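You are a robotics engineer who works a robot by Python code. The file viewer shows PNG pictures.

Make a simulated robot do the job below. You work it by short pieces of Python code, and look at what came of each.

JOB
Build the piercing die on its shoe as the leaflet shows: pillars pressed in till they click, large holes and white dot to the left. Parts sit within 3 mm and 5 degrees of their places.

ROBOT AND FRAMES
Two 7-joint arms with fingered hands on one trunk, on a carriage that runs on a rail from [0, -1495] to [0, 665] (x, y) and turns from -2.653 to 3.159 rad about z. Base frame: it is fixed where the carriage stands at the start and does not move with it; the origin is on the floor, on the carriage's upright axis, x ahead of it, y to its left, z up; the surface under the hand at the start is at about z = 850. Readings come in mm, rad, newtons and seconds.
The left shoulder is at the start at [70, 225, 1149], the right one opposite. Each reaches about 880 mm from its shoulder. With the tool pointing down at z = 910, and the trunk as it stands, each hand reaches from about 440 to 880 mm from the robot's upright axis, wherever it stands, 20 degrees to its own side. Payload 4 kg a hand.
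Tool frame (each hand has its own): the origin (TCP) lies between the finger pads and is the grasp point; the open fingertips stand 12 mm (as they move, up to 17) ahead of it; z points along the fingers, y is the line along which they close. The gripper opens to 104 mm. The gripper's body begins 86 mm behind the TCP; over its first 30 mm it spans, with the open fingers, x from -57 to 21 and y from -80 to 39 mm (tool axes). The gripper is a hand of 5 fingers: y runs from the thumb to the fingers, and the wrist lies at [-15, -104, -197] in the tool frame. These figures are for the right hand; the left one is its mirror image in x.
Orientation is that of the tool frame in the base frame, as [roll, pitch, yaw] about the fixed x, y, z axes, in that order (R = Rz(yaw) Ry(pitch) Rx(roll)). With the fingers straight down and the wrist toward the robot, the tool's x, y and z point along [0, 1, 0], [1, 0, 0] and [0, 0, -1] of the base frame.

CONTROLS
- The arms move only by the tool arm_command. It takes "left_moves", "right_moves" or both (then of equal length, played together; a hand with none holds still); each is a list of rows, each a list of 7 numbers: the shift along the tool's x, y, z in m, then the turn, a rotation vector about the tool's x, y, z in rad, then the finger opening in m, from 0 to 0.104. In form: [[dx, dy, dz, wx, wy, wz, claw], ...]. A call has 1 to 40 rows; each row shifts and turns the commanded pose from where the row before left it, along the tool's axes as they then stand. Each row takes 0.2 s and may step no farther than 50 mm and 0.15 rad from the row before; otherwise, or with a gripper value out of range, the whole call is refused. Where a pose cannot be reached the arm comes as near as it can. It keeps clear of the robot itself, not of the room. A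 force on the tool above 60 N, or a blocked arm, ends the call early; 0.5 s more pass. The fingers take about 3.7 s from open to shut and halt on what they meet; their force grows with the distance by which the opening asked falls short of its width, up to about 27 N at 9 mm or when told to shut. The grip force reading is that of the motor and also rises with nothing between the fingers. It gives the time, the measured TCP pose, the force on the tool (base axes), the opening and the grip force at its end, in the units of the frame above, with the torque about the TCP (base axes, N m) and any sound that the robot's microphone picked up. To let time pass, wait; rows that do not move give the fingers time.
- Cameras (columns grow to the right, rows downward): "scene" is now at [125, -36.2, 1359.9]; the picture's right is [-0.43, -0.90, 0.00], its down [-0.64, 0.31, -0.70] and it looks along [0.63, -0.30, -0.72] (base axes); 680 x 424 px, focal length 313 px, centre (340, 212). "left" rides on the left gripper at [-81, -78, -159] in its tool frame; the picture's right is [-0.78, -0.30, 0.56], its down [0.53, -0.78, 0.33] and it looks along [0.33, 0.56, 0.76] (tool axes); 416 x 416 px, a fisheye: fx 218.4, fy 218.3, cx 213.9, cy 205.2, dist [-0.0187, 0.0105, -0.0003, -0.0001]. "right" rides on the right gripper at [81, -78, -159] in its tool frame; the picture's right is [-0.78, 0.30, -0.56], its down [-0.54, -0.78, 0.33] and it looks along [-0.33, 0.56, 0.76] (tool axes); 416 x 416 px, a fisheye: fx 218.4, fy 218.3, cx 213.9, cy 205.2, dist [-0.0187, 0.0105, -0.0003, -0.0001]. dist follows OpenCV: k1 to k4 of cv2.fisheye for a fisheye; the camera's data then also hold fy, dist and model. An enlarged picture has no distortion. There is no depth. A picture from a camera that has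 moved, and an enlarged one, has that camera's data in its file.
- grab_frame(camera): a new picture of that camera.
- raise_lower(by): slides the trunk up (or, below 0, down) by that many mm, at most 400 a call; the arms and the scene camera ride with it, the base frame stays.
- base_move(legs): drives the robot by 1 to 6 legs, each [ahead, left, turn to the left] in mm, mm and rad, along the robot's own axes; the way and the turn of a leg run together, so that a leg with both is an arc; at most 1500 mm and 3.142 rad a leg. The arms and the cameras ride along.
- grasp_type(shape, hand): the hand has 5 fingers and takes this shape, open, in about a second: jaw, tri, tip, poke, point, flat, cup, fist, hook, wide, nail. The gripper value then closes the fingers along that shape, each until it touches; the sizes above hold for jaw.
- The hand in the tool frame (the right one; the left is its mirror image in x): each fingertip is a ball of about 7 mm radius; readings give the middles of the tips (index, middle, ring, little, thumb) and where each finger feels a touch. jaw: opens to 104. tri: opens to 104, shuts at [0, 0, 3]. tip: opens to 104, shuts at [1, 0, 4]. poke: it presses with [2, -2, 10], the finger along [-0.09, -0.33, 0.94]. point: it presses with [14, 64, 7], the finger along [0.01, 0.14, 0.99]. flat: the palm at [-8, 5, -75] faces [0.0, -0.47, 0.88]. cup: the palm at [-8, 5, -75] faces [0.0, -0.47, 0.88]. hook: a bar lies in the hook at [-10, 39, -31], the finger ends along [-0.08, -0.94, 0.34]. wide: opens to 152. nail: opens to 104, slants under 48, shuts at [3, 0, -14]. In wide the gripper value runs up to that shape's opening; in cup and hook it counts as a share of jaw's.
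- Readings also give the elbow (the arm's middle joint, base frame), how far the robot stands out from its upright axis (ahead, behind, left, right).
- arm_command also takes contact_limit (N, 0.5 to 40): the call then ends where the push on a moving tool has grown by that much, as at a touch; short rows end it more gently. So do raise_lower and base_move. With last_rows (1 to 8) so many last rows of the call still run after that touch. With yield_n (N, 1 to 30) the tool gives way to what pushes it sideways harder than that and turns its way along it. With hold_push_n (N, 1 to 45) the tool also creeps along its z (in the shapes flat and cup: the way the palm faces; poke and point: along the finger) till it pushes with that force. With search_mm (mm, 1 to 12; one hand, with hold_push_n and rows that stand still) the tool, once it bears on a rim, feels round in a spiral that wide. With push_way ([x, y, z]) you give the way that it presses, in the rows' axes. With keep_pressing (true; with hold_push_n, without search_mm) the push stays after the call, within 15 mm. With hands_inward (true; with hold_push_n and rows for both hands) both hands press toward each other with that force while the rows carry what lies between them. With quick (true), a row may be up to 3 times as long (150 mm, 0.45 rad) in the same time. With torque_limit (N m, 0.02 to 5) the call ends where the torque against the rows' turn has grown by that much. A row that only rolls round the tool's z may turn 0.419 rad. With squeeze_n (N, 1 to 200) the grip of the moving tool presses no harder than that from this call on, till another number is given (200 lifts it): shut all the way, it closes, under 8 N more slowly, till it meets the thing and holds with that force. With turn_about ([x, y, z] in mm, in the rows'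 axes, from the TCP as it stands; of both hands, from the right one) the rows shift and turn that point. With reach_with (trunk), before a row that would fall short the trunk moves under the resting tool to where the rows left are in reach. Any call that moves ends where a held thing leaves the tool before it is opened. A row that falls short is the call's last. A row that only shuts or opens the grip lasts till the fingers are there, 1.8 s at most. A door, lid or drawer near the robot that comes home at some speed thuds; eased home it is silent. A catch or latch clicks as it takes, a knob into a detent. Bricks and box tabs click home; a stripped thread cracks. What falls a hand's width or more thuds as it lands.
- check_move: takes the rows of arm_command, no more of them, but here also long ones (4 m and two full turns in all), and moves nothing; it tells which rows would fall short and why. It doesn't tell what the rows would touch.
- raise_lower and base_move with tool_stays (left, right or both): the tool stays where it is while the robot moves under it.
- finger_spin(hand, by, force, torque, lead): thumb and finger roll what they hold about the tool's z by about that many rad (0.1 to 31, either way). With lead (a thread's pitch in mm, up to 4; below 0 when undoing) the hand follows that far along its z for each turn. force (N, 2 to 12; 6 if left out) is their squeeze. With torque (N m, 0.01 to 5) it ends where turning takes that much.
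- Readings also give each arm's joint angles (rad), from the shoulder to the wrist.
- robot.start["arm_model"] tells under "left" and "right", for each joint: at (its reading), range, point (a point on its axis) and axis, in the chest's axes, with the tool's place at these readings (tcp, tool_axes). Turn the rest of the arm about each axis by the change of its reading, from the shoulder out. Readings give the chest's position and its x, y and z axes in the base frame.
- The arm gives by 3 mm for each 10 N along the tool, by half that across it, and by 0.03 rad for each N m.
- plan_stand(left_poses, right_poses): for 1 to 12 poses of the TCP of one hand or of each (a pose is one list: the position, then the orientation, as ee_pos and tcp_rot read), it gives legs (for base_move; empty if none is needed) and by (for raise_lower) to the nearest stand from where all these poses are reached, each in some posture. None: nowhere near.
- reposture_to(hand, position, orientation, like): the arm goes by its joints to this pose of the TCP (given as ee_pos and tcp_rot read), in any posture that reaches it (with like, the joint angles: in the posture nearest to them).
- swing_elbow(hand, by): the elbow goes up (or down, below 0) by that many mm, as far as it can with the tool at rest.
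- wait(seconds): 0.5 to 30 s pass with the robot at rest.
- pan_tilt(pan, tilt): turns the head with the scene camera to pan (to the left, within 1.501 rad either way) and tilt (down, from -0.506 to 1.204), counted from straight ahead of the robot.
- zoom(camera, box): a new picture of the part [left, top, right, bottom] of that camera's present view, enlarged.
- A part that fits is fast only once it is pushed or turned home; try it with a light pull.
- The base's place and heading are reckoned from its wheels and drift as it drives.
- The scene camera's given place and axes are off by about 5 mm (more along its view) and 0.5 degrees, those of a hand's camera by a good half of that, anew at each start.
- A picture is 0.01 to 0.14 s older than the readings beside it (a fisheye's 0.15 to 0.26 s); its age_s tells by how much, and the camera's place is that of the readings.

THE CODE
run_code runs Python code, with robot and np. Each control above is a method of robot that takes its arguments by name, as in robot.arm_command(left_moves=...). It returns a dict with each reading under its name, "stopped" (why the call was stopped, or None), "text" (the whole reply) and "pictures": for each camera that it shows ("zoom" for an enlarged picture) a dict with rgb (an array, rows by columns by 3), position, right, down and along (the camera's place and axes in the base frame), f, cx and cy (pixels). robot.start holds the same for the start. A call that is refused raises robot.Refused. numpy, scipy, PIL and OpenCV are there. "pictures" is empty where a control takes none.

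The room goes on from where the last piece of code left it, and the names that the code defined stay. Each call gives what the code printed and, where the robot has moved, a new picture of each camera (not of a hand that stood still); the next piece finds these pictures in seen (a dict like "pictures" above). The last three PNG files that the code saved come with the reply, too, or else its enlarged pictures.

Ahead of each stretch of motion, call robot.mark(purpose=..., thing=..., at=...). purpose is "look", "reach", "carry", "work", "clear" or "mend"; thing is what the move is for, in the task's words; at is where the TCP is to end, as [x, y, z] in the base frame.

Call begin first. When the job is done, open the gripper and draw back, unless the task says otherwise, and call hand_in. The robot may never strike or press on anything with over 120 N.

Request:
begin()

```text
The code runs in /workdir/runs/start0.
time_s: 0.0
left_ee_pos: [551.9, -111.7, 1263.5]
left_tcp_rot: [-3.14, 0.002, 1.57]
left_ft_force: [0.0, 0.6, 0.9]
left_wrist_torque: [-0.02, -0.01, -0.01]
left_grip_width: 103.6
left_gripper_force: 0.1
left_shape: jaw
left_fingertips: [[-7.0, 57.8, 3.0], [11.5, 59.3, 3.5], [27.6, 60.8, 0.0], [42.7, 56.8, -19.6], [0.0, -58.8, 2.6]]
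left_joint angles: [1.958, -0.134, -1.052, 1.087, 1.059, -1.909, 1.065]
left_elbow: [372.7, 162.3, 1286.7]
right_ee_pos: [369.2, -531.4, 1106.4]
right_tcp_rot: [3.141, 0.0, 1.571]
right_ft_force: [0.5, -0.9, -0.4]
right_wrist_torque: [0.0, 0.01, 0.03]
right_grip_width: 103.6
right_gripper_force: 0.0
right_shape: jaw
right_fingertips: [[6.2, 57.3, 2.8], [-9.7, 59.1, 3.7], [-27.3, 58.5, 0.0], [-42.6, 57.2, -19.4], [-0.5, -58.7, 2.5]]
right_joint angles: [0.344, 2.56, -0.759, 1.943, -0.316, 0.597, 2.498]
right_elbow: [-9.3, -422.5, 1417.3]
trunk travel left (down, up): [-644.0, 296.0]
robot x, y, heading: [0.5, 0.5, 0.001]
stands out: [629.0, 228.0, 885.0, 1715.0]
chest position: [-0.2, 0.1, 1149.3]
chest axes: [[1.0, 0.0, 0.0], [0.0, 1.0, 0.0], [0.0, 0.0, 1.0]]
head pan, tilt: [-0.45, 0.798]
at 0 s; pictures: scene, right, left
```

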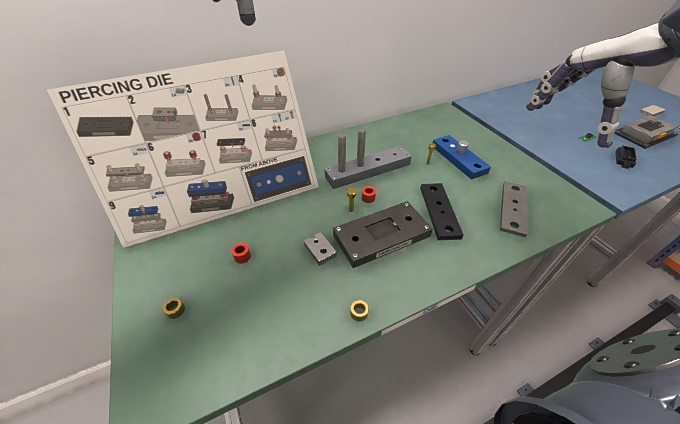

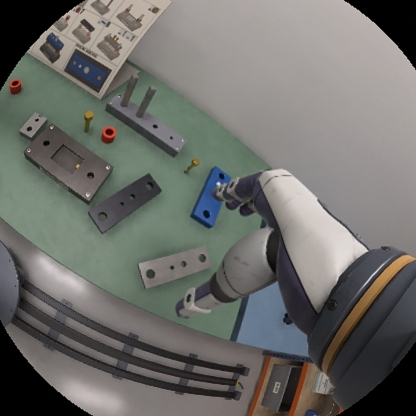

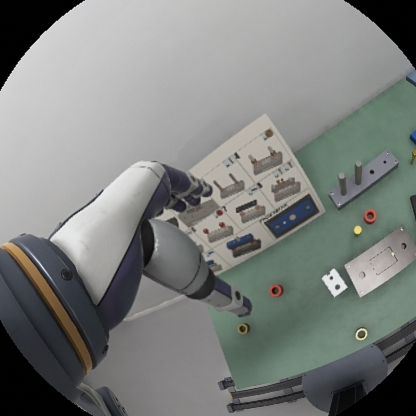

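```python
from PIL import Image
import json
def save(p,name):
    Image.fromarray(p['rgb'].astype('uint8')).save(name)
print(robot.start.keys())
for k,v in robot.start['pictures'].items():
    print(k,{a:b for a,b in v.items() if a!='rgb'})
r=robot.zoom(camera='scene',box=[45,45,325,250]); save(r['pictures']['zoom'],'a.png'); print(r['pictures']['zoom']['rgb'].shape); print(r['text'])
r=robot.zoom(camera='scene',box=[60,80,200,160]); save(r['pictures']['zoom'],'b.png')
r=robot.zoom(camera='scene',box=[180,60,310,140]); save(r['pictures']['zoom'],'c.png')
```

```text
dict_keys(['stopped', 'text', 'time_s', 'left_ee_pos', 'left_tcp_rot', 'left_ft_force', 'left_wrist_torque', 'left_grip_width', 'left_gripper_force', 'left_shape', 'left_fingertips', 'left_joint angles', 'left_elbow', 'right_ee_pos', 'right_tcp_rot', 'right_ft_force', 'right_wrist_torque', 'right_grip_width', 'right_gripper_force', 'right_shape', 'right_fingertips', 'right_joint angles', 'right_elbow', 'trunk travel left (down, up)', 'robot x, y, heading', 'stands out', 'chest position', 'chest axes', 'head pan, tilt', 'pictures', 'arm_model'])
scene {'position': array([ 125. ,  -36.2, 1359.9]), 'right': array([-0.435 , -0.9004,  0.    ]), 'down': array([-0.6445,  0.3113, -0.6984]), 'along': array([ 0.6289, -0.3038, -0.7157]), 'f': 313.4, 'cx': 340.0, 'cy': 212.0, 'age_s': 0.083}
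right {'position': array([ 291.4, -450.6, 1265.1]), 'right': array([ 0.2967, -0.7756,  0.5572]), 'down': array([-0.7764, -0.5356, -0.3322]), 'along': array([ 0.5561, -0.3341, -0.761 ]), 'f': 218.4, 'cx': 213.9, 'cy': 205.2, 'fy': 218.3, 'dist': array([-0.0187,  0.0105, -0.0003, -0.0001]), 'model': 'fisheye', 'age_s': 0.161}
left {'position': array([ 474.1, -192.4, 1423.7]), 'right': array([-0.2969, -0.7759, -0.5565]), 'down': array([-0.7769,  0.5352, -0.3317]), 'along': array([ 0.5553,  0.334 , -0.7617]), 'f': 218.4, 'cx': 213.9, 'cy': 205.2, 'fy': 218.3, 'dist': array([-0.0187,  0.0105, -0.0003, -0.0001]), 'model': 'fisheye', 'age_s': 0.198}
(424, 680, 3)
2.07 times; it has an f, cx and cy of its own
at 0 s; pictures: a.png, b.png, c.png
```

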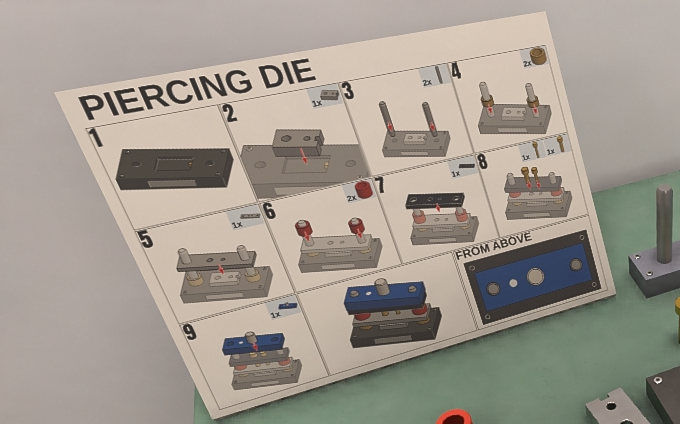

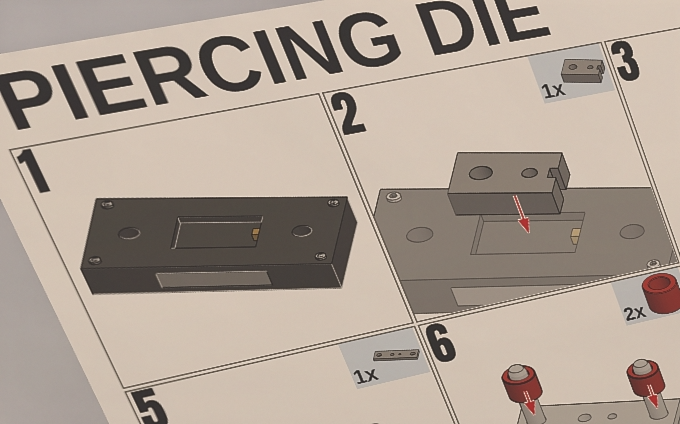

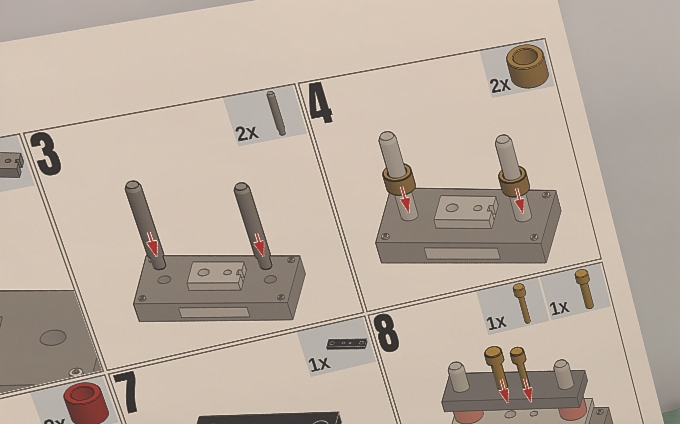

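```python
def Z(cam,box,name):
    r=robot.zoom(camera=cam,box=box); p=r['pictures']['zoom']; save(p,name); return p
Z('scene',[95,130,215,205],'a.png')
Z('scene',[198,105,318,180],'b.png')
Z('scene',[110,170,230,245],'c.png')
```

```text
at 0 s; pictures: a.png, b.png, c.png
```

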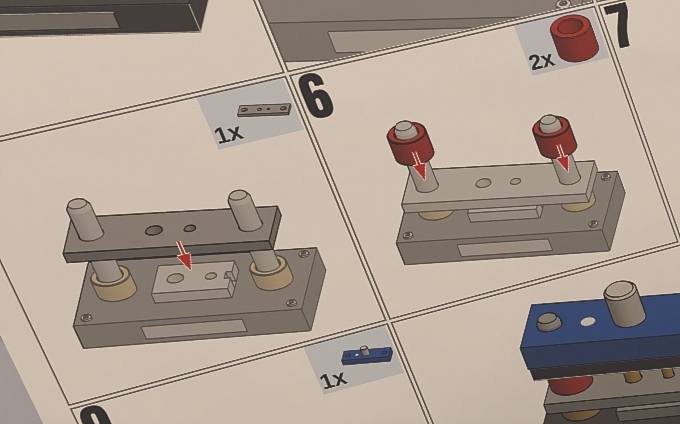

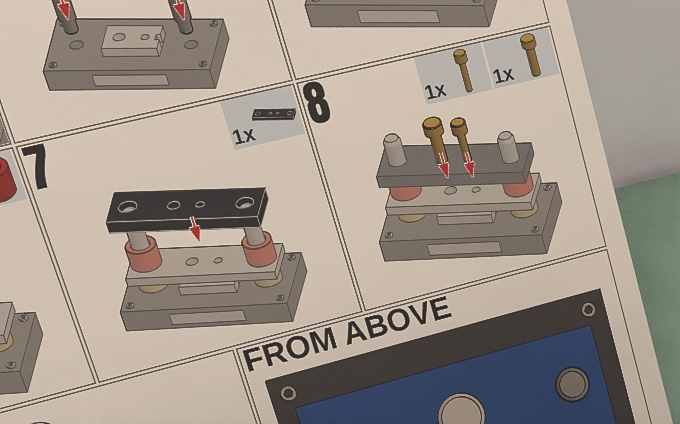

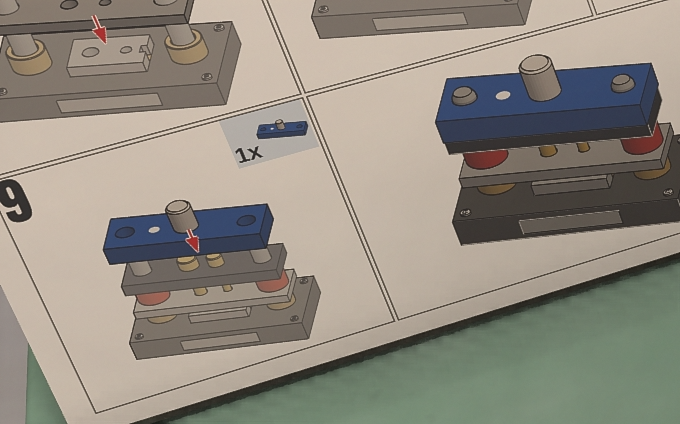

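```python
Z('scene',[180,140,320,225],'a.png')
zb=Z('scene',[295,180,445,275],'b.png')
zc=Z('scene',[405,165,545,252],'c.png')
```

```text
at 0 s; pictures: a.png, b.png, c.png
```

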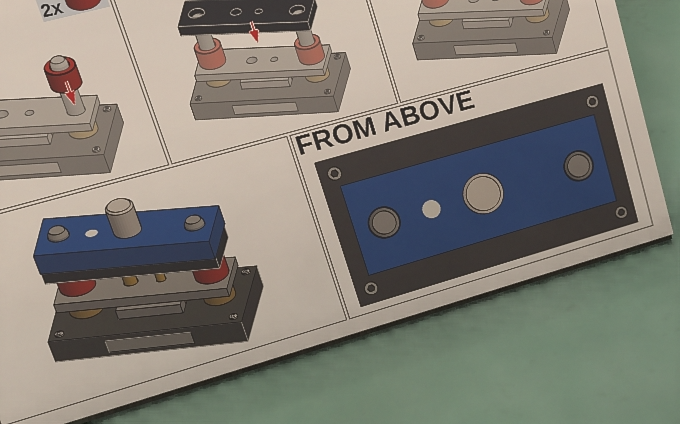

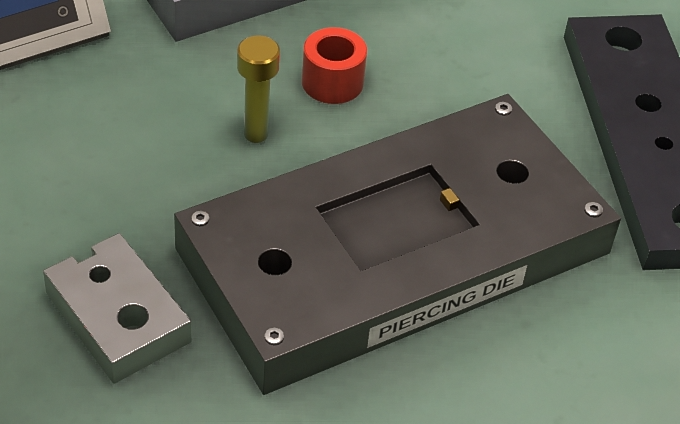

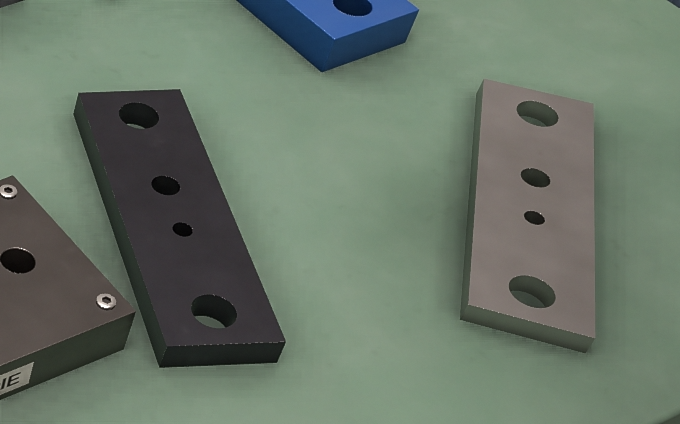

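```python
za=Z('scene',[310,120,430,200],'a.png')
zd=Z('scene',[405,120,505,185],'b.png')
ze=Z('scene',[150,225,390,335],'c.png')
print(robot.start['arm_model'])
```

```text
{'left': {'at': [1.95739, -0.13422, -1.05226, 1.08751, 1.05976, -1.91009, 1.06395], 'range': [[-1.15192, 2.96706], [-0.40143, 2.56563], [-2.56563, 2.56563], [0.03491, 2.51327], [-2.86234, 2.86234], [-2.00713, 2.00713], [-3.00197, 3.00197]], 'point': [[70.0, 155.0, 0.0], [70.0, 225.0, 0.0], [163.6, 211.3, 38.1], [376.1, 162.3, 135.4], [412.1, 83.5, 193.6], [448.1, -95.9, 311.3], [481.2, -95.9, 267.4]], 'axis': [[0.0, -1.0, 0.0], [-0.3771, 0.0, 0.9262], [-0.9178, 0.1339, -0.3737], [0.2661, -0.4911, -0.8295], [-0.1656, 0.8244, -0.5412], [-0.6981, -0.4857, -0.5261], [-0.6017, -0.0002, 0.7987]], 'slides': [False, False, False, False, False, False, False], 'tcp': [552.6, -110.9, 114.1], 'tool_axes': [[-0.0003, 1.0, 0.0], [1.0, 0.0003, -0.0001], [-0.0001, 0.0, -1.0]]}, 'right': {'at': [0.34348, 2.55987, -0.75992, 1.94238, -0.3166, 0.59655, 2.49757], 'range': [[-1.15192, 2.96706], [-0.40143, 2.56563], [-2.56563, 2.56563], [0.03491, 2.51327], [-2.86234, 2.86234], [-2.00713, 2.00713], [-3.00197, 3.00197]], 'point': [[70.0, -155.0, 0.0], [70.0, -225.0, 0.0], [41.3, -281.1, 80.2], [-9.5, -423.3, 265.2], [78.9, -472.2, 239.1], [265.3, -545.5, 154.2], [298.4, -545.5, 110.3]], 'axis': [[0.0, -1.0, 0.0], [-0.9416, 0.0, -0.3368], [-0.2814, -0.5495, 0.7867], [0.5145, 0.6056, 0.607], [0.8569, -0.3368, -0.3903], [0.479, 0.8, 0.3613], [0.6018, 0.0004, -0.7986]], 'slides': [False, False, False, False, False, False, False], 'tcp': [369.8, -530.5, -43.1], 'tool_axes': [[-0.0006, 1.0, 0.0], [1.0, 0.0006, 0.0], [0.0, 0.0, -1.0]]}}
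at 0 s; pictures: a.png, b.png, c.png
```

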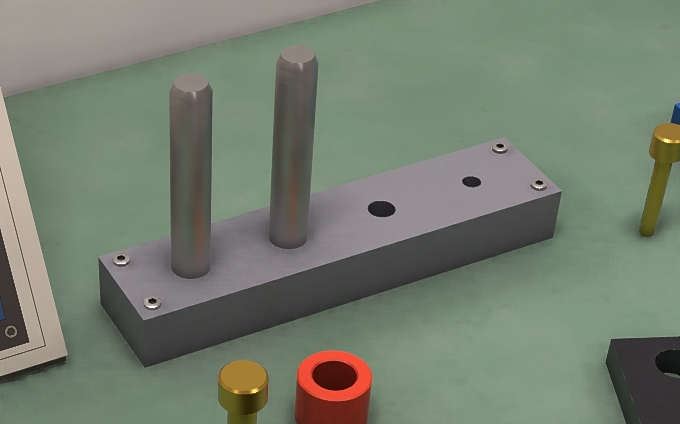

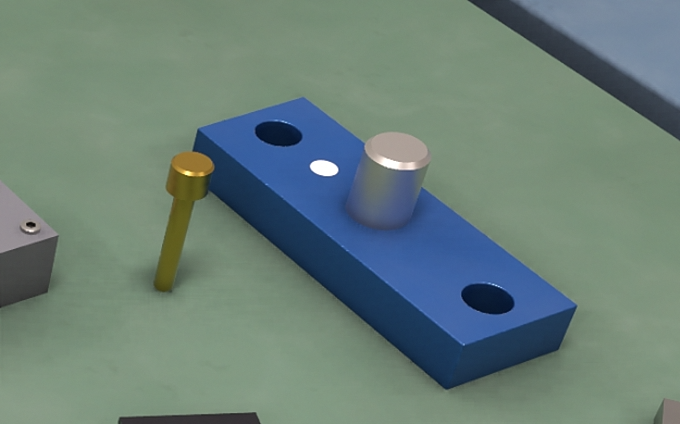

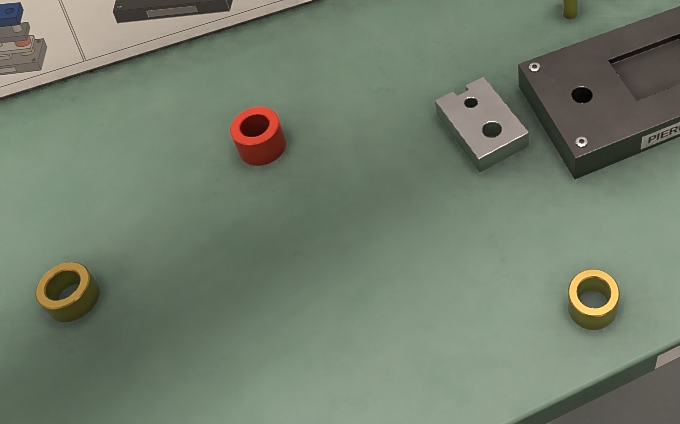

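```python
import cv2
from scipy.spatial.transform import Rotation as Rot
np.set_printoptions(precision=2,suppress=True,linewidth=160)
def ray(p,u,v):
    if p.get('model')=='fisheye':
        K=np.array([[p['f'],0,p['cx']],[0,p['fy'],p['cy']],[0,0,1.]])
        x,y=cv2.fisheye.undistortPoints(np.array([[[u,v]]],float),K,np.array(p['dist'],float))[0,0]
    else:
        x=(u-p['cx'])/p['f']; y=(v-p['cy'])/p.get('fy',p['f'])
    d=np.array(p['along'])+x*np.array(p['right'])+y*np.array(p['down'])
    return np.array(p['position'],float),d/np.linalg.norm(d)
def onz(p,u,v,z):
    o,d=ray(p,u,v); return o+d*(z-o[2])/d[2]
def proj(p,X):
    q=np.array(X,float)-p['position']
    c=np.array([q@p['right'],q@p['down'],q@p['along']])
    if p.get('model')=='fisheye':
        r=np.hypot(c[0],c[1]); th=np.arctan2(r,c[2]); k=p['dist']
        td=th*(1+k[0]*th**2+k[1]*th**4+k[2]*th**6+k[3]*th**8)
        return np.array([p['cx']+p['f']*td*c[0]/r,p['cy']+p['fy']*td*c[1]/r])
    return np.array([p['cx']+p['f']*c[0]/c[2],p['cy']+p.get('fy',p['f'])*c[1]/c[2]])
def tri(*obs):
    A=np.zeros((3,3));b=np.zeros(3);rs=[]
    for p,u,v in obs:
        o,d=ray(p,u,v);M=np.eye(3)-np.outer(d,d);A+=M;b+=M@o;rs.append((o,M))
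    X=np.linalg.solve(A,b)
    return X,[round(float(np.linalg.norm(M@(X-o))),2) for o,M in rs]
r1=Z('right',[10,100,130,215],'a.png')
l1=Z('left',[315,215,416,310],'b.png')
print({a:b for a,b in r1.items() if a!='rgb'},r1['rgb'].shape)
print({a:b for a,b in zb.items() if a!='rgb'})
```

```text
{'position': array([ 291.4, -450.6, 1265.1]), 'right': array([ 0.3 , -0.78,  0.56]), 'down': array([-0.78, -0.54, -0.33]), 'along': array([ 0.56, -0.33, -0.76]), 'f': 353.1, 'cx': 558.9, 'cy': 340.4, 'age_s': 0.161} (416, 416, 3)
{'position': array([ 125. ,  -36.2, 1359.9]), 'right': array([-0.43, -0.9 ,  0.  ]), 'down': array([-0.64,  0.31, -0.7 ]), 'along': array([ 0.63, -0.3 , -0.72]), 'f': 1398.9, 'cx': 206.1, 'cy': 142.8, 'age_s': 0.083}
at 0 s; pictures: a.png, b.png
```

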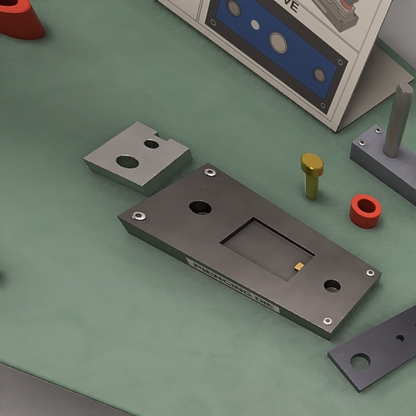

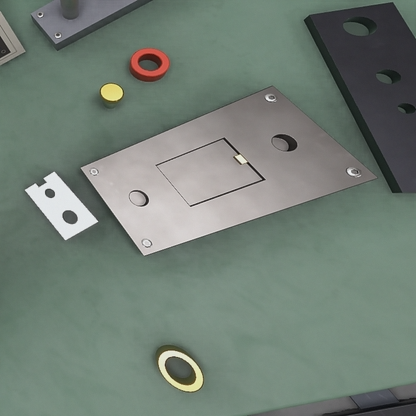

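```python
F={'sBL':[(200,217),(211,172),(94,172)],'sFL':[(274,336),(138.5,215.5),(147,243)],'sBR':[(504,107),(370,273),(271,97)],'sFR':[(594,209),(327.5,321),(354,172)],
'hL':[(274.5,261),(200,207),(138,198)],'hR':[(513,171),(332,286),(284,143)],
'cBL':[(174,213),(208,163),(81,168)],'cFL':[(265,360),(117,216),(144,255)],'cBR':[(508,94),(382,272),(272,86)],'cFR':[(621,218),(331,334),(377,179)],
'dieBig':[(133,316),(127,162),(70,217)],'dieSmall':[(100,273),(152,143.5),(50,193.5)],'red':[(335,46),(366,205),(150,63)],'punch':[(258,48),(312,159),(111,91)]}
for k,v in F.items():
    print(k,*tri((zb,*v[0]),(r1,*v[1]),(l1,*v[2])), tri((zb,*v[0]),(r1,*v[1]))[0], tri((l1,*v[2]),(r1,*v[1]))[0])
```

```text
sBL [ 506.23 -218.17  876.64] [1.45, 1.18, 0.74] [ 506.98 -218.33  876.03] [ 505.98 -218.07  874.83]
sFL [ 433.87 -218.2   875.57] [0.64, 0.26, 0.43] [ 434.27 -218.    875.09] [ 433.6  -218.51  875.7 ]
sBR [ 504.78 -380.58  879.84] [1.64, 2.22, 2.06] [ 501.63 -380.1   883.12] [ 505.81 -380.12  876.35]
sFR [ 432.66 -380.59  879.22] [1.71, 1.01, 1.59] [ 430.78 -380.31  881.65] [ 433.44 -379.97  877.89]
hL [ 470.04 -237.08  875.24] [0.84, 0.9, 0.33] [ 469.93 -237.29  875.41] [ 469.97 -236.8   873.61]
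hR [ 468.57 -361.5   877.92] [1.41, 1.28, 1.6] [ 466.6  -361.53  880.29] [ 469.3  -360.96  875.05]
cBL [ 514.43 -209.43  874.88] [2.05, 1.57, 0.57] [ 515.2  -209.27  874.18] [ 513.95 -209.58  873.03]
cFL [ 425.51 -209.61  873.79] [0.68, 0.41, 0.35] [ 425.73 -209.39  873.5 ] [ 425.23 -209.86  873.7 ]
cBR [ 513.29 -388.6   878.75] [1.69, 1.13, 1.7] [ 510.73 -388.39  881.51] [ 514.39 -388.05  876.26]
cFR [ 423.69 -389.54  876.96] [1.79, 0.51, 1.74] [ 422.15 -389.72  879.33] [ 424.45 -388.97  874.17]
dieBig [ 476.31 -171.4   864.61] [1.59, 1.13, 0.61] [ 477.05 -171.22  863.87] [ 475.82 -171.51  863.31]
dieSmall [ 504.32 -167.53  865.48] [1.66, 1.18, 1.1] [ 505.69 -167.38  864.25] [ 503.85 -167.7   864.26]
red [ 578.62 -328.68  879.37] [1.91, 2.23, 1.05] [ 577.23 -329.    880.69] [ 579.56 -328.38  875.2 ]
punch [ 563.99 -275.88  911.19] [1.28, 2.14, 1.01] [ 562.43 -275.84  912.33] [ 564.45 -275.49  908.69]
at 0 s; pictures: none, as the robot has not moved
```

```python
cur=dict(robot.start['pictures'])
def zat(cam,X,half=None,name=None,base=None):
    b=base or cur[cam]
    u,v=proj(b,X)
    H,W=b['rgb'].shape[:2]
    if cam=='scene':
        hw=half or 57; hh=hw*424/680
    else:
        hw=hh=half or 35
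    u=np.clip(u,hw,W-hw); v=np.clip(v,hh,H-hh)
    r=robot.zoom(camera=cam,box=[float(u-hw),float(v-hh),float(u+hw),float(v+hh)])
    p=r['pictures']['zoom']; p['cam']=cam
    if name: save(p,name)
    return p
def up(p,name,s=2):
    im=cv2.resize(p['rgb'].astype('uint8'),None,fx=s,fy=s,interpolation=cv2.INTER_CUBIC); Image.fromarray(im).save(name)
r2=Z('right',[80,160,170,250],'a.png'); up(r2,'a.png')
r3=Z('right',[130,225,220,315],'b.png'); up(r3,'b.png')
r4=Z('right',[165,148,250,233],'c.png'); up(r4,'c.png')
```

```text
at 0 s; pictures: a.png, b.png, c.png
```

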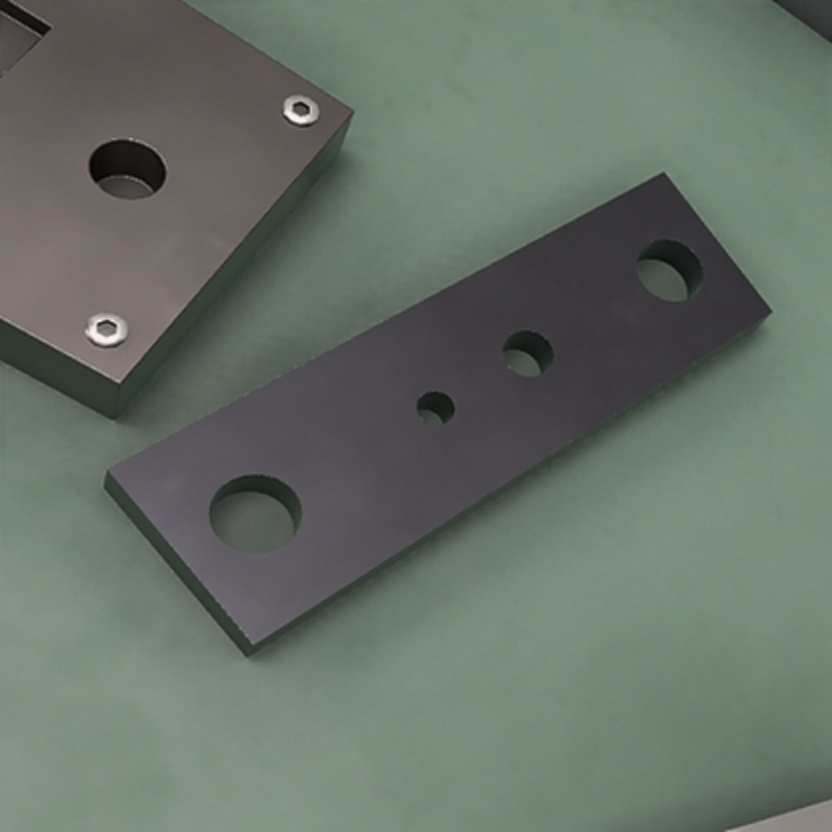

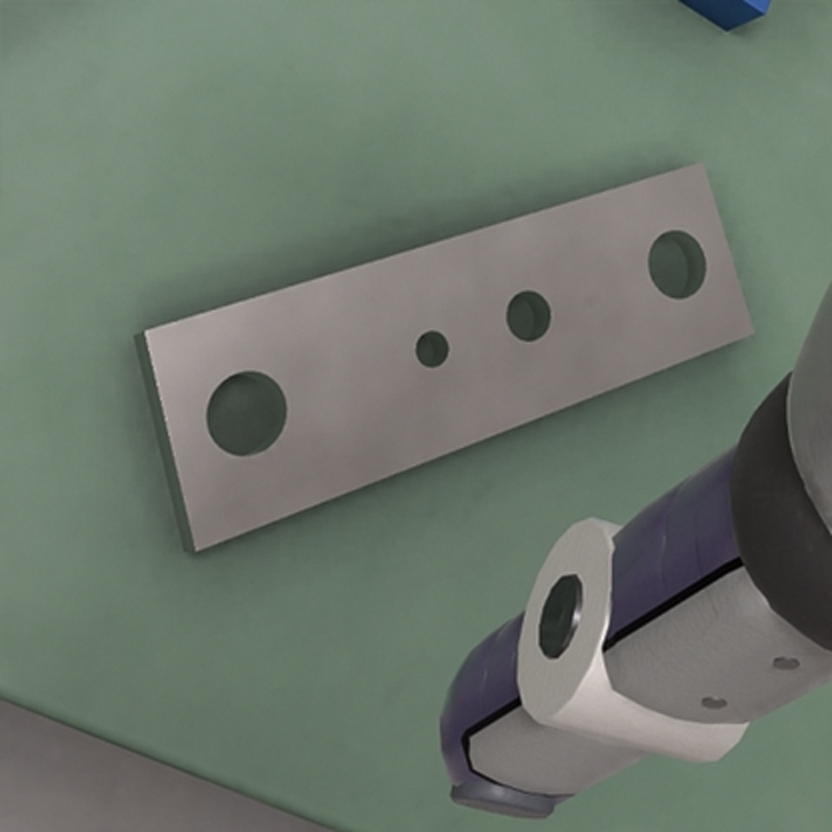

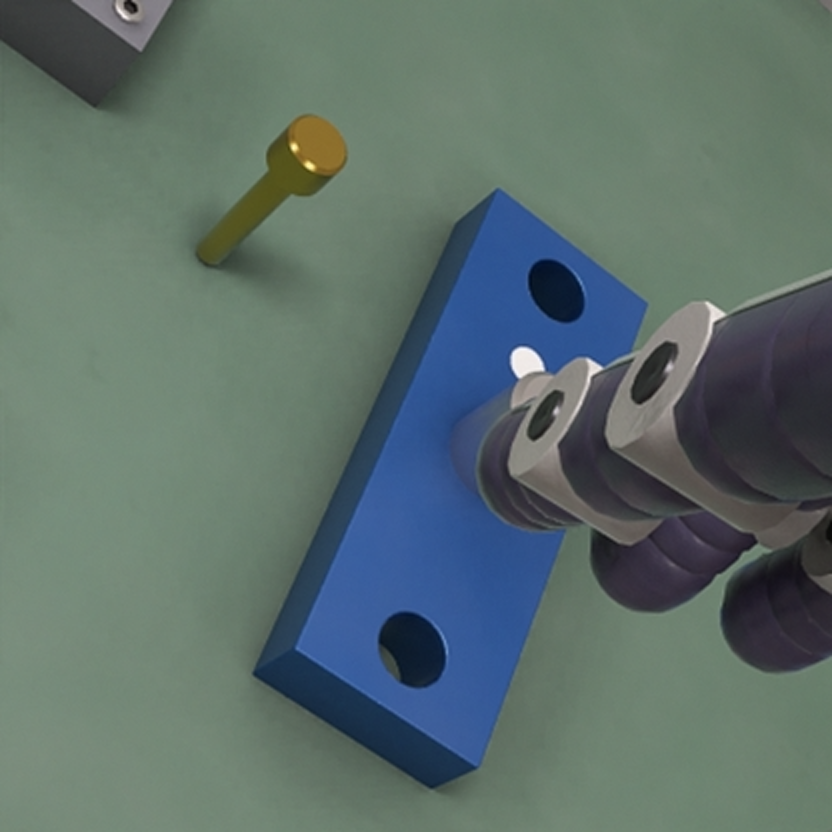

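```python
r5=Z('right',[75,65,175,165],'a.png'); up(r5,'a.png')
l2=Z('left',[320,145,416,241],'b.png'); up(l2,'b.png')
l3=Z('left',[225,270,300,345],'c.png'); up(l3,'c.png')
```

```text
at 0 s; pictures: a.png, b.png, c.png
```

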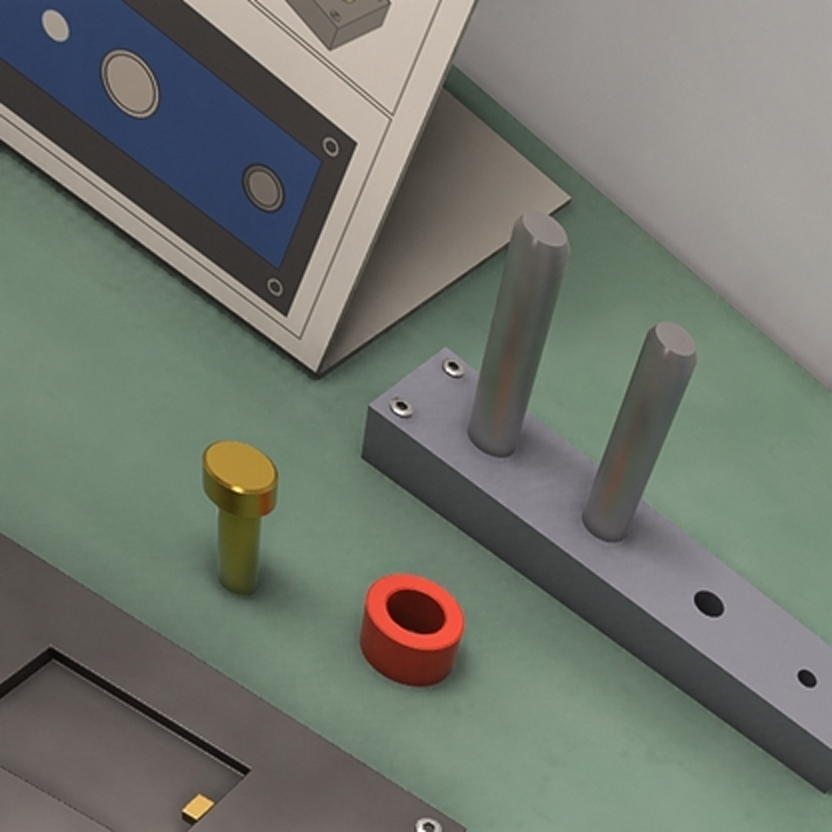

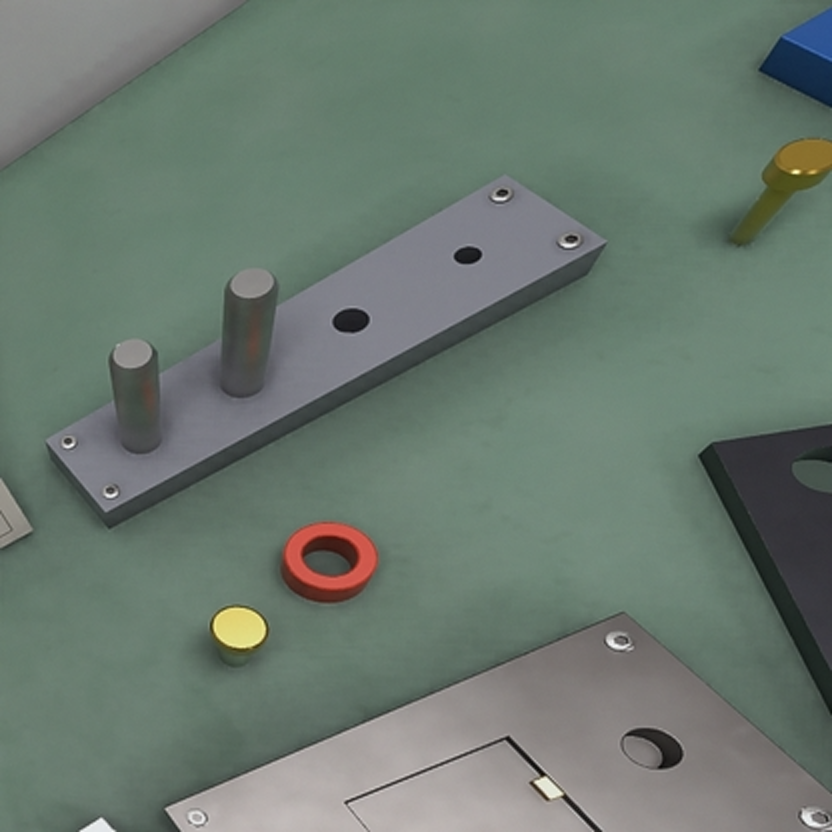

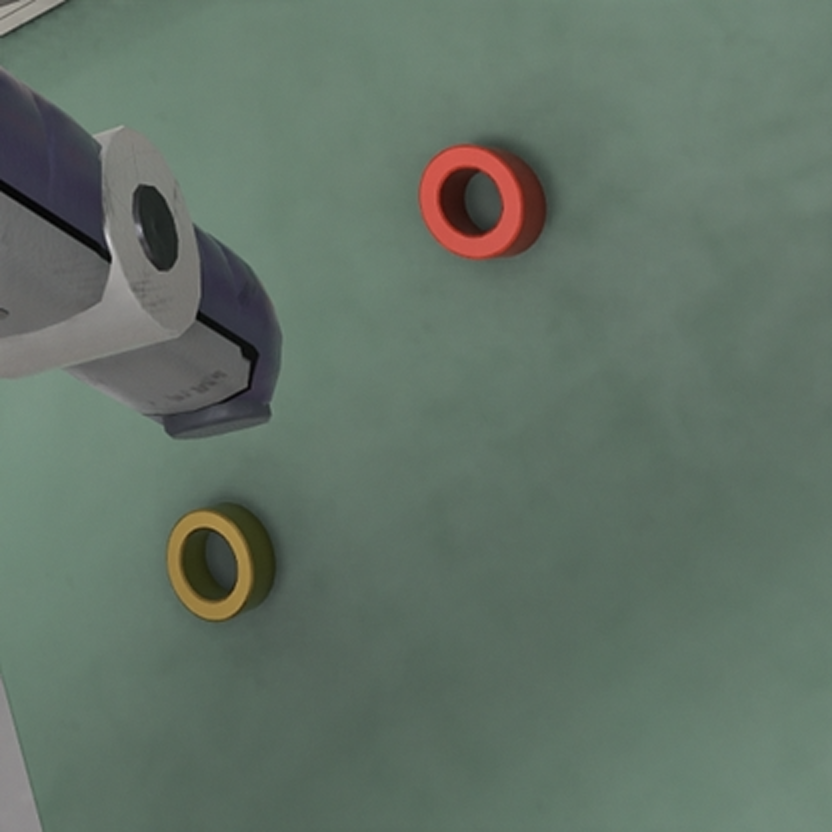

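```python
from scipy.optimize import least_squares
for p in (za,zb,zc,zd,ze): p['cam']='scene'
for p in (r1,r2,r3,r4,r5): p['cam']='right'
for p in (l1,l2,l3): p['cam']='left'
def corr(p,c):
    Rm=np.array([p['right'],p['down'],p['along']]).T
    U,_,Vt=np.linalg.svd(Rm); Rm=U@Vt
    R2=Rm@Rot.from_rotvec(np.array(c[3:6])/1000).as_matrix()
    q=dict(p); q['position']=p['position']+Rm@np.array(c[:3]); q['right'],q['down'],q['along']=R2.T
    return q
O={}
def ob(name,grp,*l):
    O[name]=(grp,[(p,(u/2 if any(p is x for x in (r2,r3,r4,r5,l2,l3)) else u),(v/2 if any(p is x for x in (r2,r3,r4,r5,l2,l3)) else v)) for p,u,v in l])
for k,v in F.items():
    g={'s':'screw','h':'shoe','c':'shoe','d':'die','r':'red','p':'punch'}[k[0]]
    ob(k,g,(zb,*v[0]),(r1,*v[1]),(l1,*v[2]))
ob('shoeFRb','table',(zb,610,253),(r2,115,418))
for n,g,a,b in [('kFL','black',(78,93),(665,173)),('kFR','black',(180,89),(772,311)),('kNL','black',(166,346),(107,470)),('kNR','black',(285,342),(253,645)),
 ('kh1','black',(139,115),(670,270)),('kh2','black',(166,185),(528,353)),('kh3','black',(182.5,229),(435.5,407.5)),('kh4','black',(214,311),(255,513)),('kb1','table',(160,367),(104,487)),('kb2','table',(278,362),(247,657))]:
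    ob(n,g,(zc,*a),(r2,*b))
for n,g,a,b in [('gFL','grey',(483,79),(703,163)),('gFR','grey',(594,104),(755,332)),('gNL','grey',(468,305),(146,331)),('gNR','grey',(595,337),(196,551)),
 ('gh1','grey',(537.5,113),(677,264)),('gh2','grey',(535.5,177),(528.5,316)),('gh3','grey',(534,217),(432,349)),('gh4','grey',(532,291),(246.5,413)),('gb1','table',(460,319),(135,336)),('gb2','table',(587,352),(185,552))]:
    ob(n,g,(zc,*a),(r3,*b))
for n,g,a,b in [('bFL','blue',(198,129),(498,188)),('bFR','blue',(303,97),(648,303)),('bNL','blue',(463,345),(296,650)),('bNR','blue',(577,306),(479,766)),
 ('bh1','blue',(278.5,132.5),(556.5,290.5)),('bh4','blue',(488,298),(412.5,649.5)),('bb1','table',(447,389),(253,673)),('bb2','table',(559,349),(432,788))]:
    ob(n,g,(zd,*a),(r4,*b))
ob('punchS','punch',(zd,192,164),(r4,317,145),(l2,804,156))
ob('pil1','pil',(za,191,82),(r5,545,230),(l2,132,353))
ob('pil2','pil',(za,297,54),(r5,675,339),(l2,252,283))
ob('rs1','rscrew',(za,121,259),(r5,453,367),(l2,69,442))
ob('rs2','rscrew',(za,152,302),(r5,401,407),(l2,111,491))
ob('rs4','rscrew',(za,539,184),(r4,129,8),(l2,570,240))
ob('rh3','rack',(za,381.5,208.5),(r5,709,603),(l2,351,320))
ob('rh4','rack',(za,471.5,181.5),(r5,807,678),(l2,467.5,255))
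ob('rb1','table',(za,146,367),(r5,361,457),(l2,110,528))
ob('rb2','table',(za,553,237),(r4,96,107),(l2,588,273))
ob('redL','red',(ze,254.5,124),(l3,471,201))
ob('brassL','brass',(ze,63,285),(l3,209,565))
ob('brassN','brass',(ze,594,289),(l1,180,371))
ob('leafR','table',(za,67,359),(r5,318,378),(l2,33,532))
names=list(O); groups=sorted({O[n][0] for n in names})
X0={n:tri(*O[n][1])[0] for n in names}
x0=np.r_[np.zeros(18),[np.mean([X0[n][2] for n in names if O[n][0]==g]) for g in groups],np.concatenate([X0[n][:2] for n in names])]
cams=['scene','right','left']
def unpack(x):
    C={c:x[6*i:6*i+6] for i,c in enumerate(cams)}
    G=dict(zip(groups,x[18:18+len(groups)]))
    P={n:np.r_[x[18+len(groups)+2*i:][:2],G[O[n][0]]] for i,n in enumerate(names)}
    return C,G,P
def res(x):
    C,G,P=unpack(x); r=[];cache={}
    for n in names:
        for p,u,v in O[n][1]:
            if id(p) not in cache: cache[id(p)]=corr(p,C[p['cam']])
            r+=list((proj(cache[id(p)],P[n])-[u,v])/0.7)
    r+=list(C['scene']/[4,4,6,7,7,7])+list(C['right']/[2,2,3,4,4,4])+list(C['left']/[2,2,3,4,4,4])+[(G['table']-850)/3]
    return np.array(r)
s=least_squares(res,x0,loss='soft_l1')
C,G,P=unpack(s.x); print(C,G); print(np.sqrt(np.mean(s.fun**2)),np.abs(s.fun).max())
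for n in names: print(n,P[n])
```

```text
{'scene': array([ 2.65,  2.03, 11.85, -2.43, -5.97, -0.7 ]), 'right': array([ 2.97, -0.89, -3.39, -3.34, -2.26, -0.01]), 'left': array([-0.25,  1.4 ,  1.96,  1.3 ,  0.23,  2.21])} {'black': np.float64(862.3343120542177), 'blue': np.float64(870.005656288459), 'brass': np.float64(867.4548301304035), 'die': np.float64(864.1184702339184), 'grey': np.float64(858.3690831569064), 'pil': np.float64(972.6909835055908), 'punch': np.float64(906.5565311938757), 'rack': np.float64(876.5686172449487), 'red': np.float64(874.6686344873606), 'rscrew': np.float64(877.7733744631577), 'screw': np.float64(874.5932495431135), 'shoe': np.float64(873.2555484769642), 'table': np.float64(849.0074685823639)}
0.5983846601903721 2.3686487254322435
sBL [ 506.52 -216.33  874.59]
sFL [ 433.7  -216.04  874.59]
sBR [ 506.44 -379.32  874.59]
sFR [ 433.6  -378.87  874.59]
hL [ 470.22 -235.11  873.26]
hR [ 469.82 -359.88  873.26]
cBL [ 514.68 -207.43  873.26]
cFL [ 425.28 -207.48  873.26]
cBR [ 514.63 -387.34  873.26]
cFR [ 424.71 -387.44  873.26]
dieBig [ 476.07 -169.75  864.12]
dieSmall [ 504.33 -165.99  864.12]
red [ 580.42 -327.18  874.67]
punch [ 565.08 -274.38  906.56]
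shoeFRb [ 425.11 -387.65  849.01]
kFL [ 558.36 -457.41  862.33]
kFR [ 539.   -503.42  862.33]
kNL [ 410.27 -394.97  862.33]
kNR [ 390.74 -440.95  862.33]
kh1 [ 532.09 -473.49  862.33]
kh2 [ 487.57 -454.76  862.33]
kh3 [ 461.69 -443.81  862.33]
kh4 [ 417.06 -425.03  862.33]
kb1 [ 410.08 -395.1   849.01]
kb2 [ 390.67 -441.41  849.01]
gFL [ 483.2  -647.92  858.37]
gFR [ 446.1  -681.88  858.37]
gNL [ 375.27 -528.82  858.37]
gNR [ 338.26 -562.45  858.37]
gh1 [ 452.69 -651.56  858.37]
gh2 [ 420.24 -615.79  858.37]
gh3 [ 401.4  -594.83  858.37]
gh4 [ 368.88 -559.01  858.37]
gb1 [ 375.24 -528.85  849.01]
gb2 [ 338.03 -562.81  849.01]
bFL [ 689.91 -590.42  870.01]
bFR [ 690.23 -646.08  870.01]
bNL [ 529.73 -589.89  870.01]
bNR [ 529.53 -645.21  870.01]
bh1 [ 672.63 -618.64  870.01]
bh4 [ 547.52 -617.88  870.01]
bb1 [ 529.62 -589.77  849.01]
bb2 [ 529.4  -645.3   849.01]
punchS [ 628.66 -531.58  906.56]
pil1 [ 671.08 -302.83  972.69]
pil2 [ 670.98 -352.78  972.69]
rs1 [ 688.   -275.58  877.77]
rs2 [ 653.87 -275.46  877.77]
rs4 [ 653.78 -480.4   877.77]
rh3 [ 670.99 -403.19  876.57]
rh4 [ 670.92 -453.34  876.57]
rb1 [ 645.53 -267.94  849.01]
rb2 [ 645.85 -488.58  849.01]
redL [541.84 -25.34 874.67]
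brassL [479.45 104.06 867.45]
brassN [ 340.7  -176.26  867.45]
leafR [ 665.53 -237.58  849.01]
at 0 s; pictures: none, as the robot has not moved
```

```python
from scipy.ndimage import map_coordinates, gaussian_filter
CAL={k:v.copy() for k,v in C.items()}
def cc(p): return corr(p,CAL[p['cam']])
def basis(n):
    n=np.array(n,float); n/=np.linalg.norm(n); a=np.array([1.,0,0])-n*n[0]; a/=np.linalg.norm(a); return a,np.cross(n,a),n
def circ(c,r,n=(0,0,1),a0=0,a1=360,N=40):
    a,b,n=basis(n); t=np.radians(np.linspace(a0,a1,N)); return np.array(c,float)+r*(np.outer(np.cos(t),a)+np.outer(np.sin(t),b))
def arc(p,c,r,near=True,span=70,n=(0,0,1),N=16):
    a,b,n=basis(n); d=p['position']-np.array(c); an=np.degrees(np.arctan2(d@b,d@a))+(0 if near else 180); return circ(c,r,n,an-span,an+span,N)
def seg(a,b,N=16,m=0.08):
    t=np.linspace(m,1-m,N)[:,None]; return np.array(a,float)*(1-t)+np.array(b,float)*t
def sil(p,a,b,r,N=14,m=0.05):
    a=np.array(a,float);b=np.array(b,float);n=(b-a)/np.linalg.norm(b-a); d=p['position']-a; d-=n*(d@n); D=np.linalg.norm(d); d/=D; e=np.cross(n,d); c=r/D; s=np.sqrt(1-c*c)
    return [seg(a+r*(c*d+k*s*e),b+r*(c*d+k*s*e),N,m) for k in(1,-1)]
def projN(p,X):
    q=np.array(X,float)-p['position']; x,y,z=q@p['right'],q@p['down'],q@p['along']
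    if p.get('model')=='fisheye':
        r=np.hypot(x,y); th=np.arctan2(r,z); k=p['dist']; td=th*(1+k[0]*th**2+k[1]*th**4+k[2]*th**6+k[3]*th**8)
        return np.c_[p['cx']+p['f']*td*x/r,p['cy']+p['fy']*td*y/r]
    return np.c_[p['cx']+p['f']*x/z,p['cy']+p['f']*y/z]
def edges(p,curves,k,thr=2.0):
    if 'sm' not in p: p['sm']=gaussian_filter(p['rgb'].astype(float),(0.7,0.7,0))
    im=p['sm'];H,W=im.shape[:2]; U=[];Nn=[]
    for c in curves:
        u=projN(p,c); t=np.gradient(u,axis=0); t/=np.linalg.norm(t,axis=1)[:,None]+1e-9; U.append(u); Nn.append(np.c_[-t[:,1],t[:,0]])
    U=np.vstack(U);Nn=np.vstack(Nn); s=np.arange(-k-1,k+1.01,0.25); T=np.c_[Nn[:,1],-Nn[:,0]]
    prof=0
    for o in(-1,0,1):
        Q=U[:,None,:]+s[None,:,None]*Nn[:,None,:]+o*T[:,None,:]-0.5
        prof=prof+np.stack([map_coordinates(im[...,ch],[Q[...,1],Q[...,0]],order=1,mode='nearest') for ch in range(3)],-1)/3
    g=np.linalg.norm(prof[:,4:]-prof[:,:-4],axis=-1); ss=s[2:-2]; g=gaussian_filter(g,(0,1.5))
    pk=np.zeros_like(g,bool); pk[:,1:-1]=(g[:,1:-1]>=g[:,2:])&(g[:,1:-1]>=g[:,:-2])
    sc=np.where(pk,np.sqrt(g)*np.exp(-0.5*(ss/k)**2),0); i=np.clip(sc.argmax(1),1,len(ss)-2); ar=np.arange(len(i))
    a,b,c=g[ar,i-1],g[ar,i],g[ar,i+1]; off=ss[i]+0.25*np.clip(0.5*(a-c)/(a-2*b+c-1e-9),-1,1)
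    E=U+off[:,None]*Nn; ok=(b>thr)&(sc.max(1)>0)&(U[:,0]>3)&(U[:,0]<W-3)&(U[:,1]>3)&(U[:,1]<H-3)
    if p.get('mask') is not None:
        ok&=~p['mask'][np.clip(U[:,1].astype(int),0,H-1),np.clip(U[:,0].astype(int),0,W-1)]
    return E,Nn,ok
def fit(model,x0,pics,ks=(6,4,2.5,2),prior=None,verbose=True):
    x=np.array(x0,float); xp=x.copy()
    for k in ks:
        D=[edges(p,model(x,p),k) for p in pics]
        def rr(x):
            r=[(((projN(p,np.vstack(model(x,p)))-E)*Nn).sum(1))[ok] for p,(E,Nn,ok) in zip(pics,D)]
            r=np.concatenate(r); r=np.sign(r)*np.sqrt(2*np.log1p(0.5*(r/(0.2*k))**2))*0.2*k
            if prior is not None: r=np.r_[r,(x-xp)/np.array(prior)]
            return r
        s=least_squares(rr,x,x_scale=1.0); x=s.x
    if verbose:
        sd=np.sqrt(np.diag(np.linalg.pinv(s.jac.T@s.jac)))*0.5
        print('fit',x,'rms',round(float(np.sqrt(np.mean(s.fun**2))),2),'sd',sd)
    return x
def draw(p,curves,s=2,crop=True,pad=25):
    im=cv2.resize(p['rgb'].astype('uint8'),None,fx=s,fy=s,interpolation=cv2.INTER_CUBIC); al=[]
    for c in curves:
        u=projN(p,c)*s; al.append(u)
        for a in u: cv2.circle(im,(int((a[0]-.5)*16),int((a[1]-.5)*16)),14,(0,255,255),-1,cv2.LINE_AA,4)
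    if crop:
        al=np.vstack(al); a=np.maximum(al.min(0)-pad*s,0).astype(int); b=(al.max(0)+pad*s).astype(int); im=im[a[1]:b[1],a[0]:b[0]]
    return im
def sheet(ims,name,W=1700):
    rows=[];row=[];w=0
    for im in ims:
        if im.size==0: continue
        if row and w+im.shape[1]>W: rows.append(row);row=[];w=0
        row.append(im);w+=im.shape[1]
    rows.append(row); WW=max(sum(i.shape[1] for i in r) for r in rows); out=np.zeros((sum(max(i.shape[0] for i in r) for r in rows),WW,3),'uint8');y=0
    for r in rows:
        x=0
        for i in r: out[y:y+i.shape[0],x:x+i.shape[1]]=i; x+=i.shape[1]
        y+=max(i.shape[0] for i in r)
    Image.fromarray(out).save(name)
ZT=849.0
def ringM(x,p):
    c=[x[0],x[1],x[2]]; b=[x[0],x[1],ZT]
    return [circ(c,x[4]/2),arc(p,c,x[3]/2,False),arc(p,b,x[3]/2)]+sil(p,c,b,x[3]/2,6,0.2)
ims=[]
def run(model,x0,pics,**kw):
    pics=[cc(p) for p in pics]; x=fit(model,x0,pics,**kw); ims.extend(draw(p,model(x,p)) for p in pics); return x
redR=run(ringM,[*P['red'],31,18],[zb,r5,l2])
redL=run(ringM,[*P['redL'],31,18],[ze,l3])
brL=run(ringM,[*P['brassL'],29,18],[ze,l3])
brN=run(ringM,[*P['brassN'],29,18],[ze,l1])
def pilM(x,p):
    return sil(p,[x[0],x[1],878],[x[0],x[1],x[2]-6],x[3]/2)+[circ(x[:3],x[4]/2)]
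pl1=run(pilM,[*P['pil1'],17,13],[za,r5,l2]); pl2=run(pilM,[*P['pil2'],17,13],[za,r5,l2])
def punM(x,p):
    return sil(p,[x[0],x[1],852],[x[0],x[1],x[2]-25],x[3]/2)+sil(p,[x[0],x[1],x[2]-x[5]],[x[0],x[1],x[2]-1],x[4]/2,5,0.2)+[arc(p,[x[0],x[1],x[2]-x[5]],x[4]/2),arc(p,[x[0],x[1],x[2]-1],x[4]/2,False)]
puB=run(punM,[*P['punch'],11,19,12],[zb,r5]); puS=run(punM,[*P['punchS'],8,16,12],[zd,r4,l2])
sheet(ims,'a.png')
```

```text
fit [ 580.94 -327.76  872.7    31.91   19.22] rms 0.25 sd [0.05 0.04 0.08 0.08 0.07]
fit [541.97 -24.85 872.88  31.8   19.52] rms 0.28 sd [0.06 0.04 0.13 0.09 0.09]
fit [479.71 104.62 866.03  29.61  19.84] rms 0.36 sd [0.05 0.05 0.12 0.09 0.08]
fit [ 339.94 -175.87  866.09   28.95   20.15] rms 0.36 sd [0.05 0.05 0.13 0.11 0.08]
fit [ 670.88 -302.69  972.73   17.91   14.04] rms 0.23 sd [0.07 0.03 0.06 0.07 0.07]
fit [ 670.85 -352.94  972.77   17.87   13.99] rms 0.2 sd [0.07 0.04 0.06 0.07 0.07]
fit [ 564.1  -274.39  907.21   11.37   19.93   12.09] rms 0.32 sd [0.06 0.04 0.12 0.09 0.11 0.19]
fit [ 628.64 -531.97  907.64    7.58   15.74   12.5 ] rms 0.34 sd [0.06 0.05 0.09 0.07 0.09 0.13]
at 0 s; pictures: a.png
```

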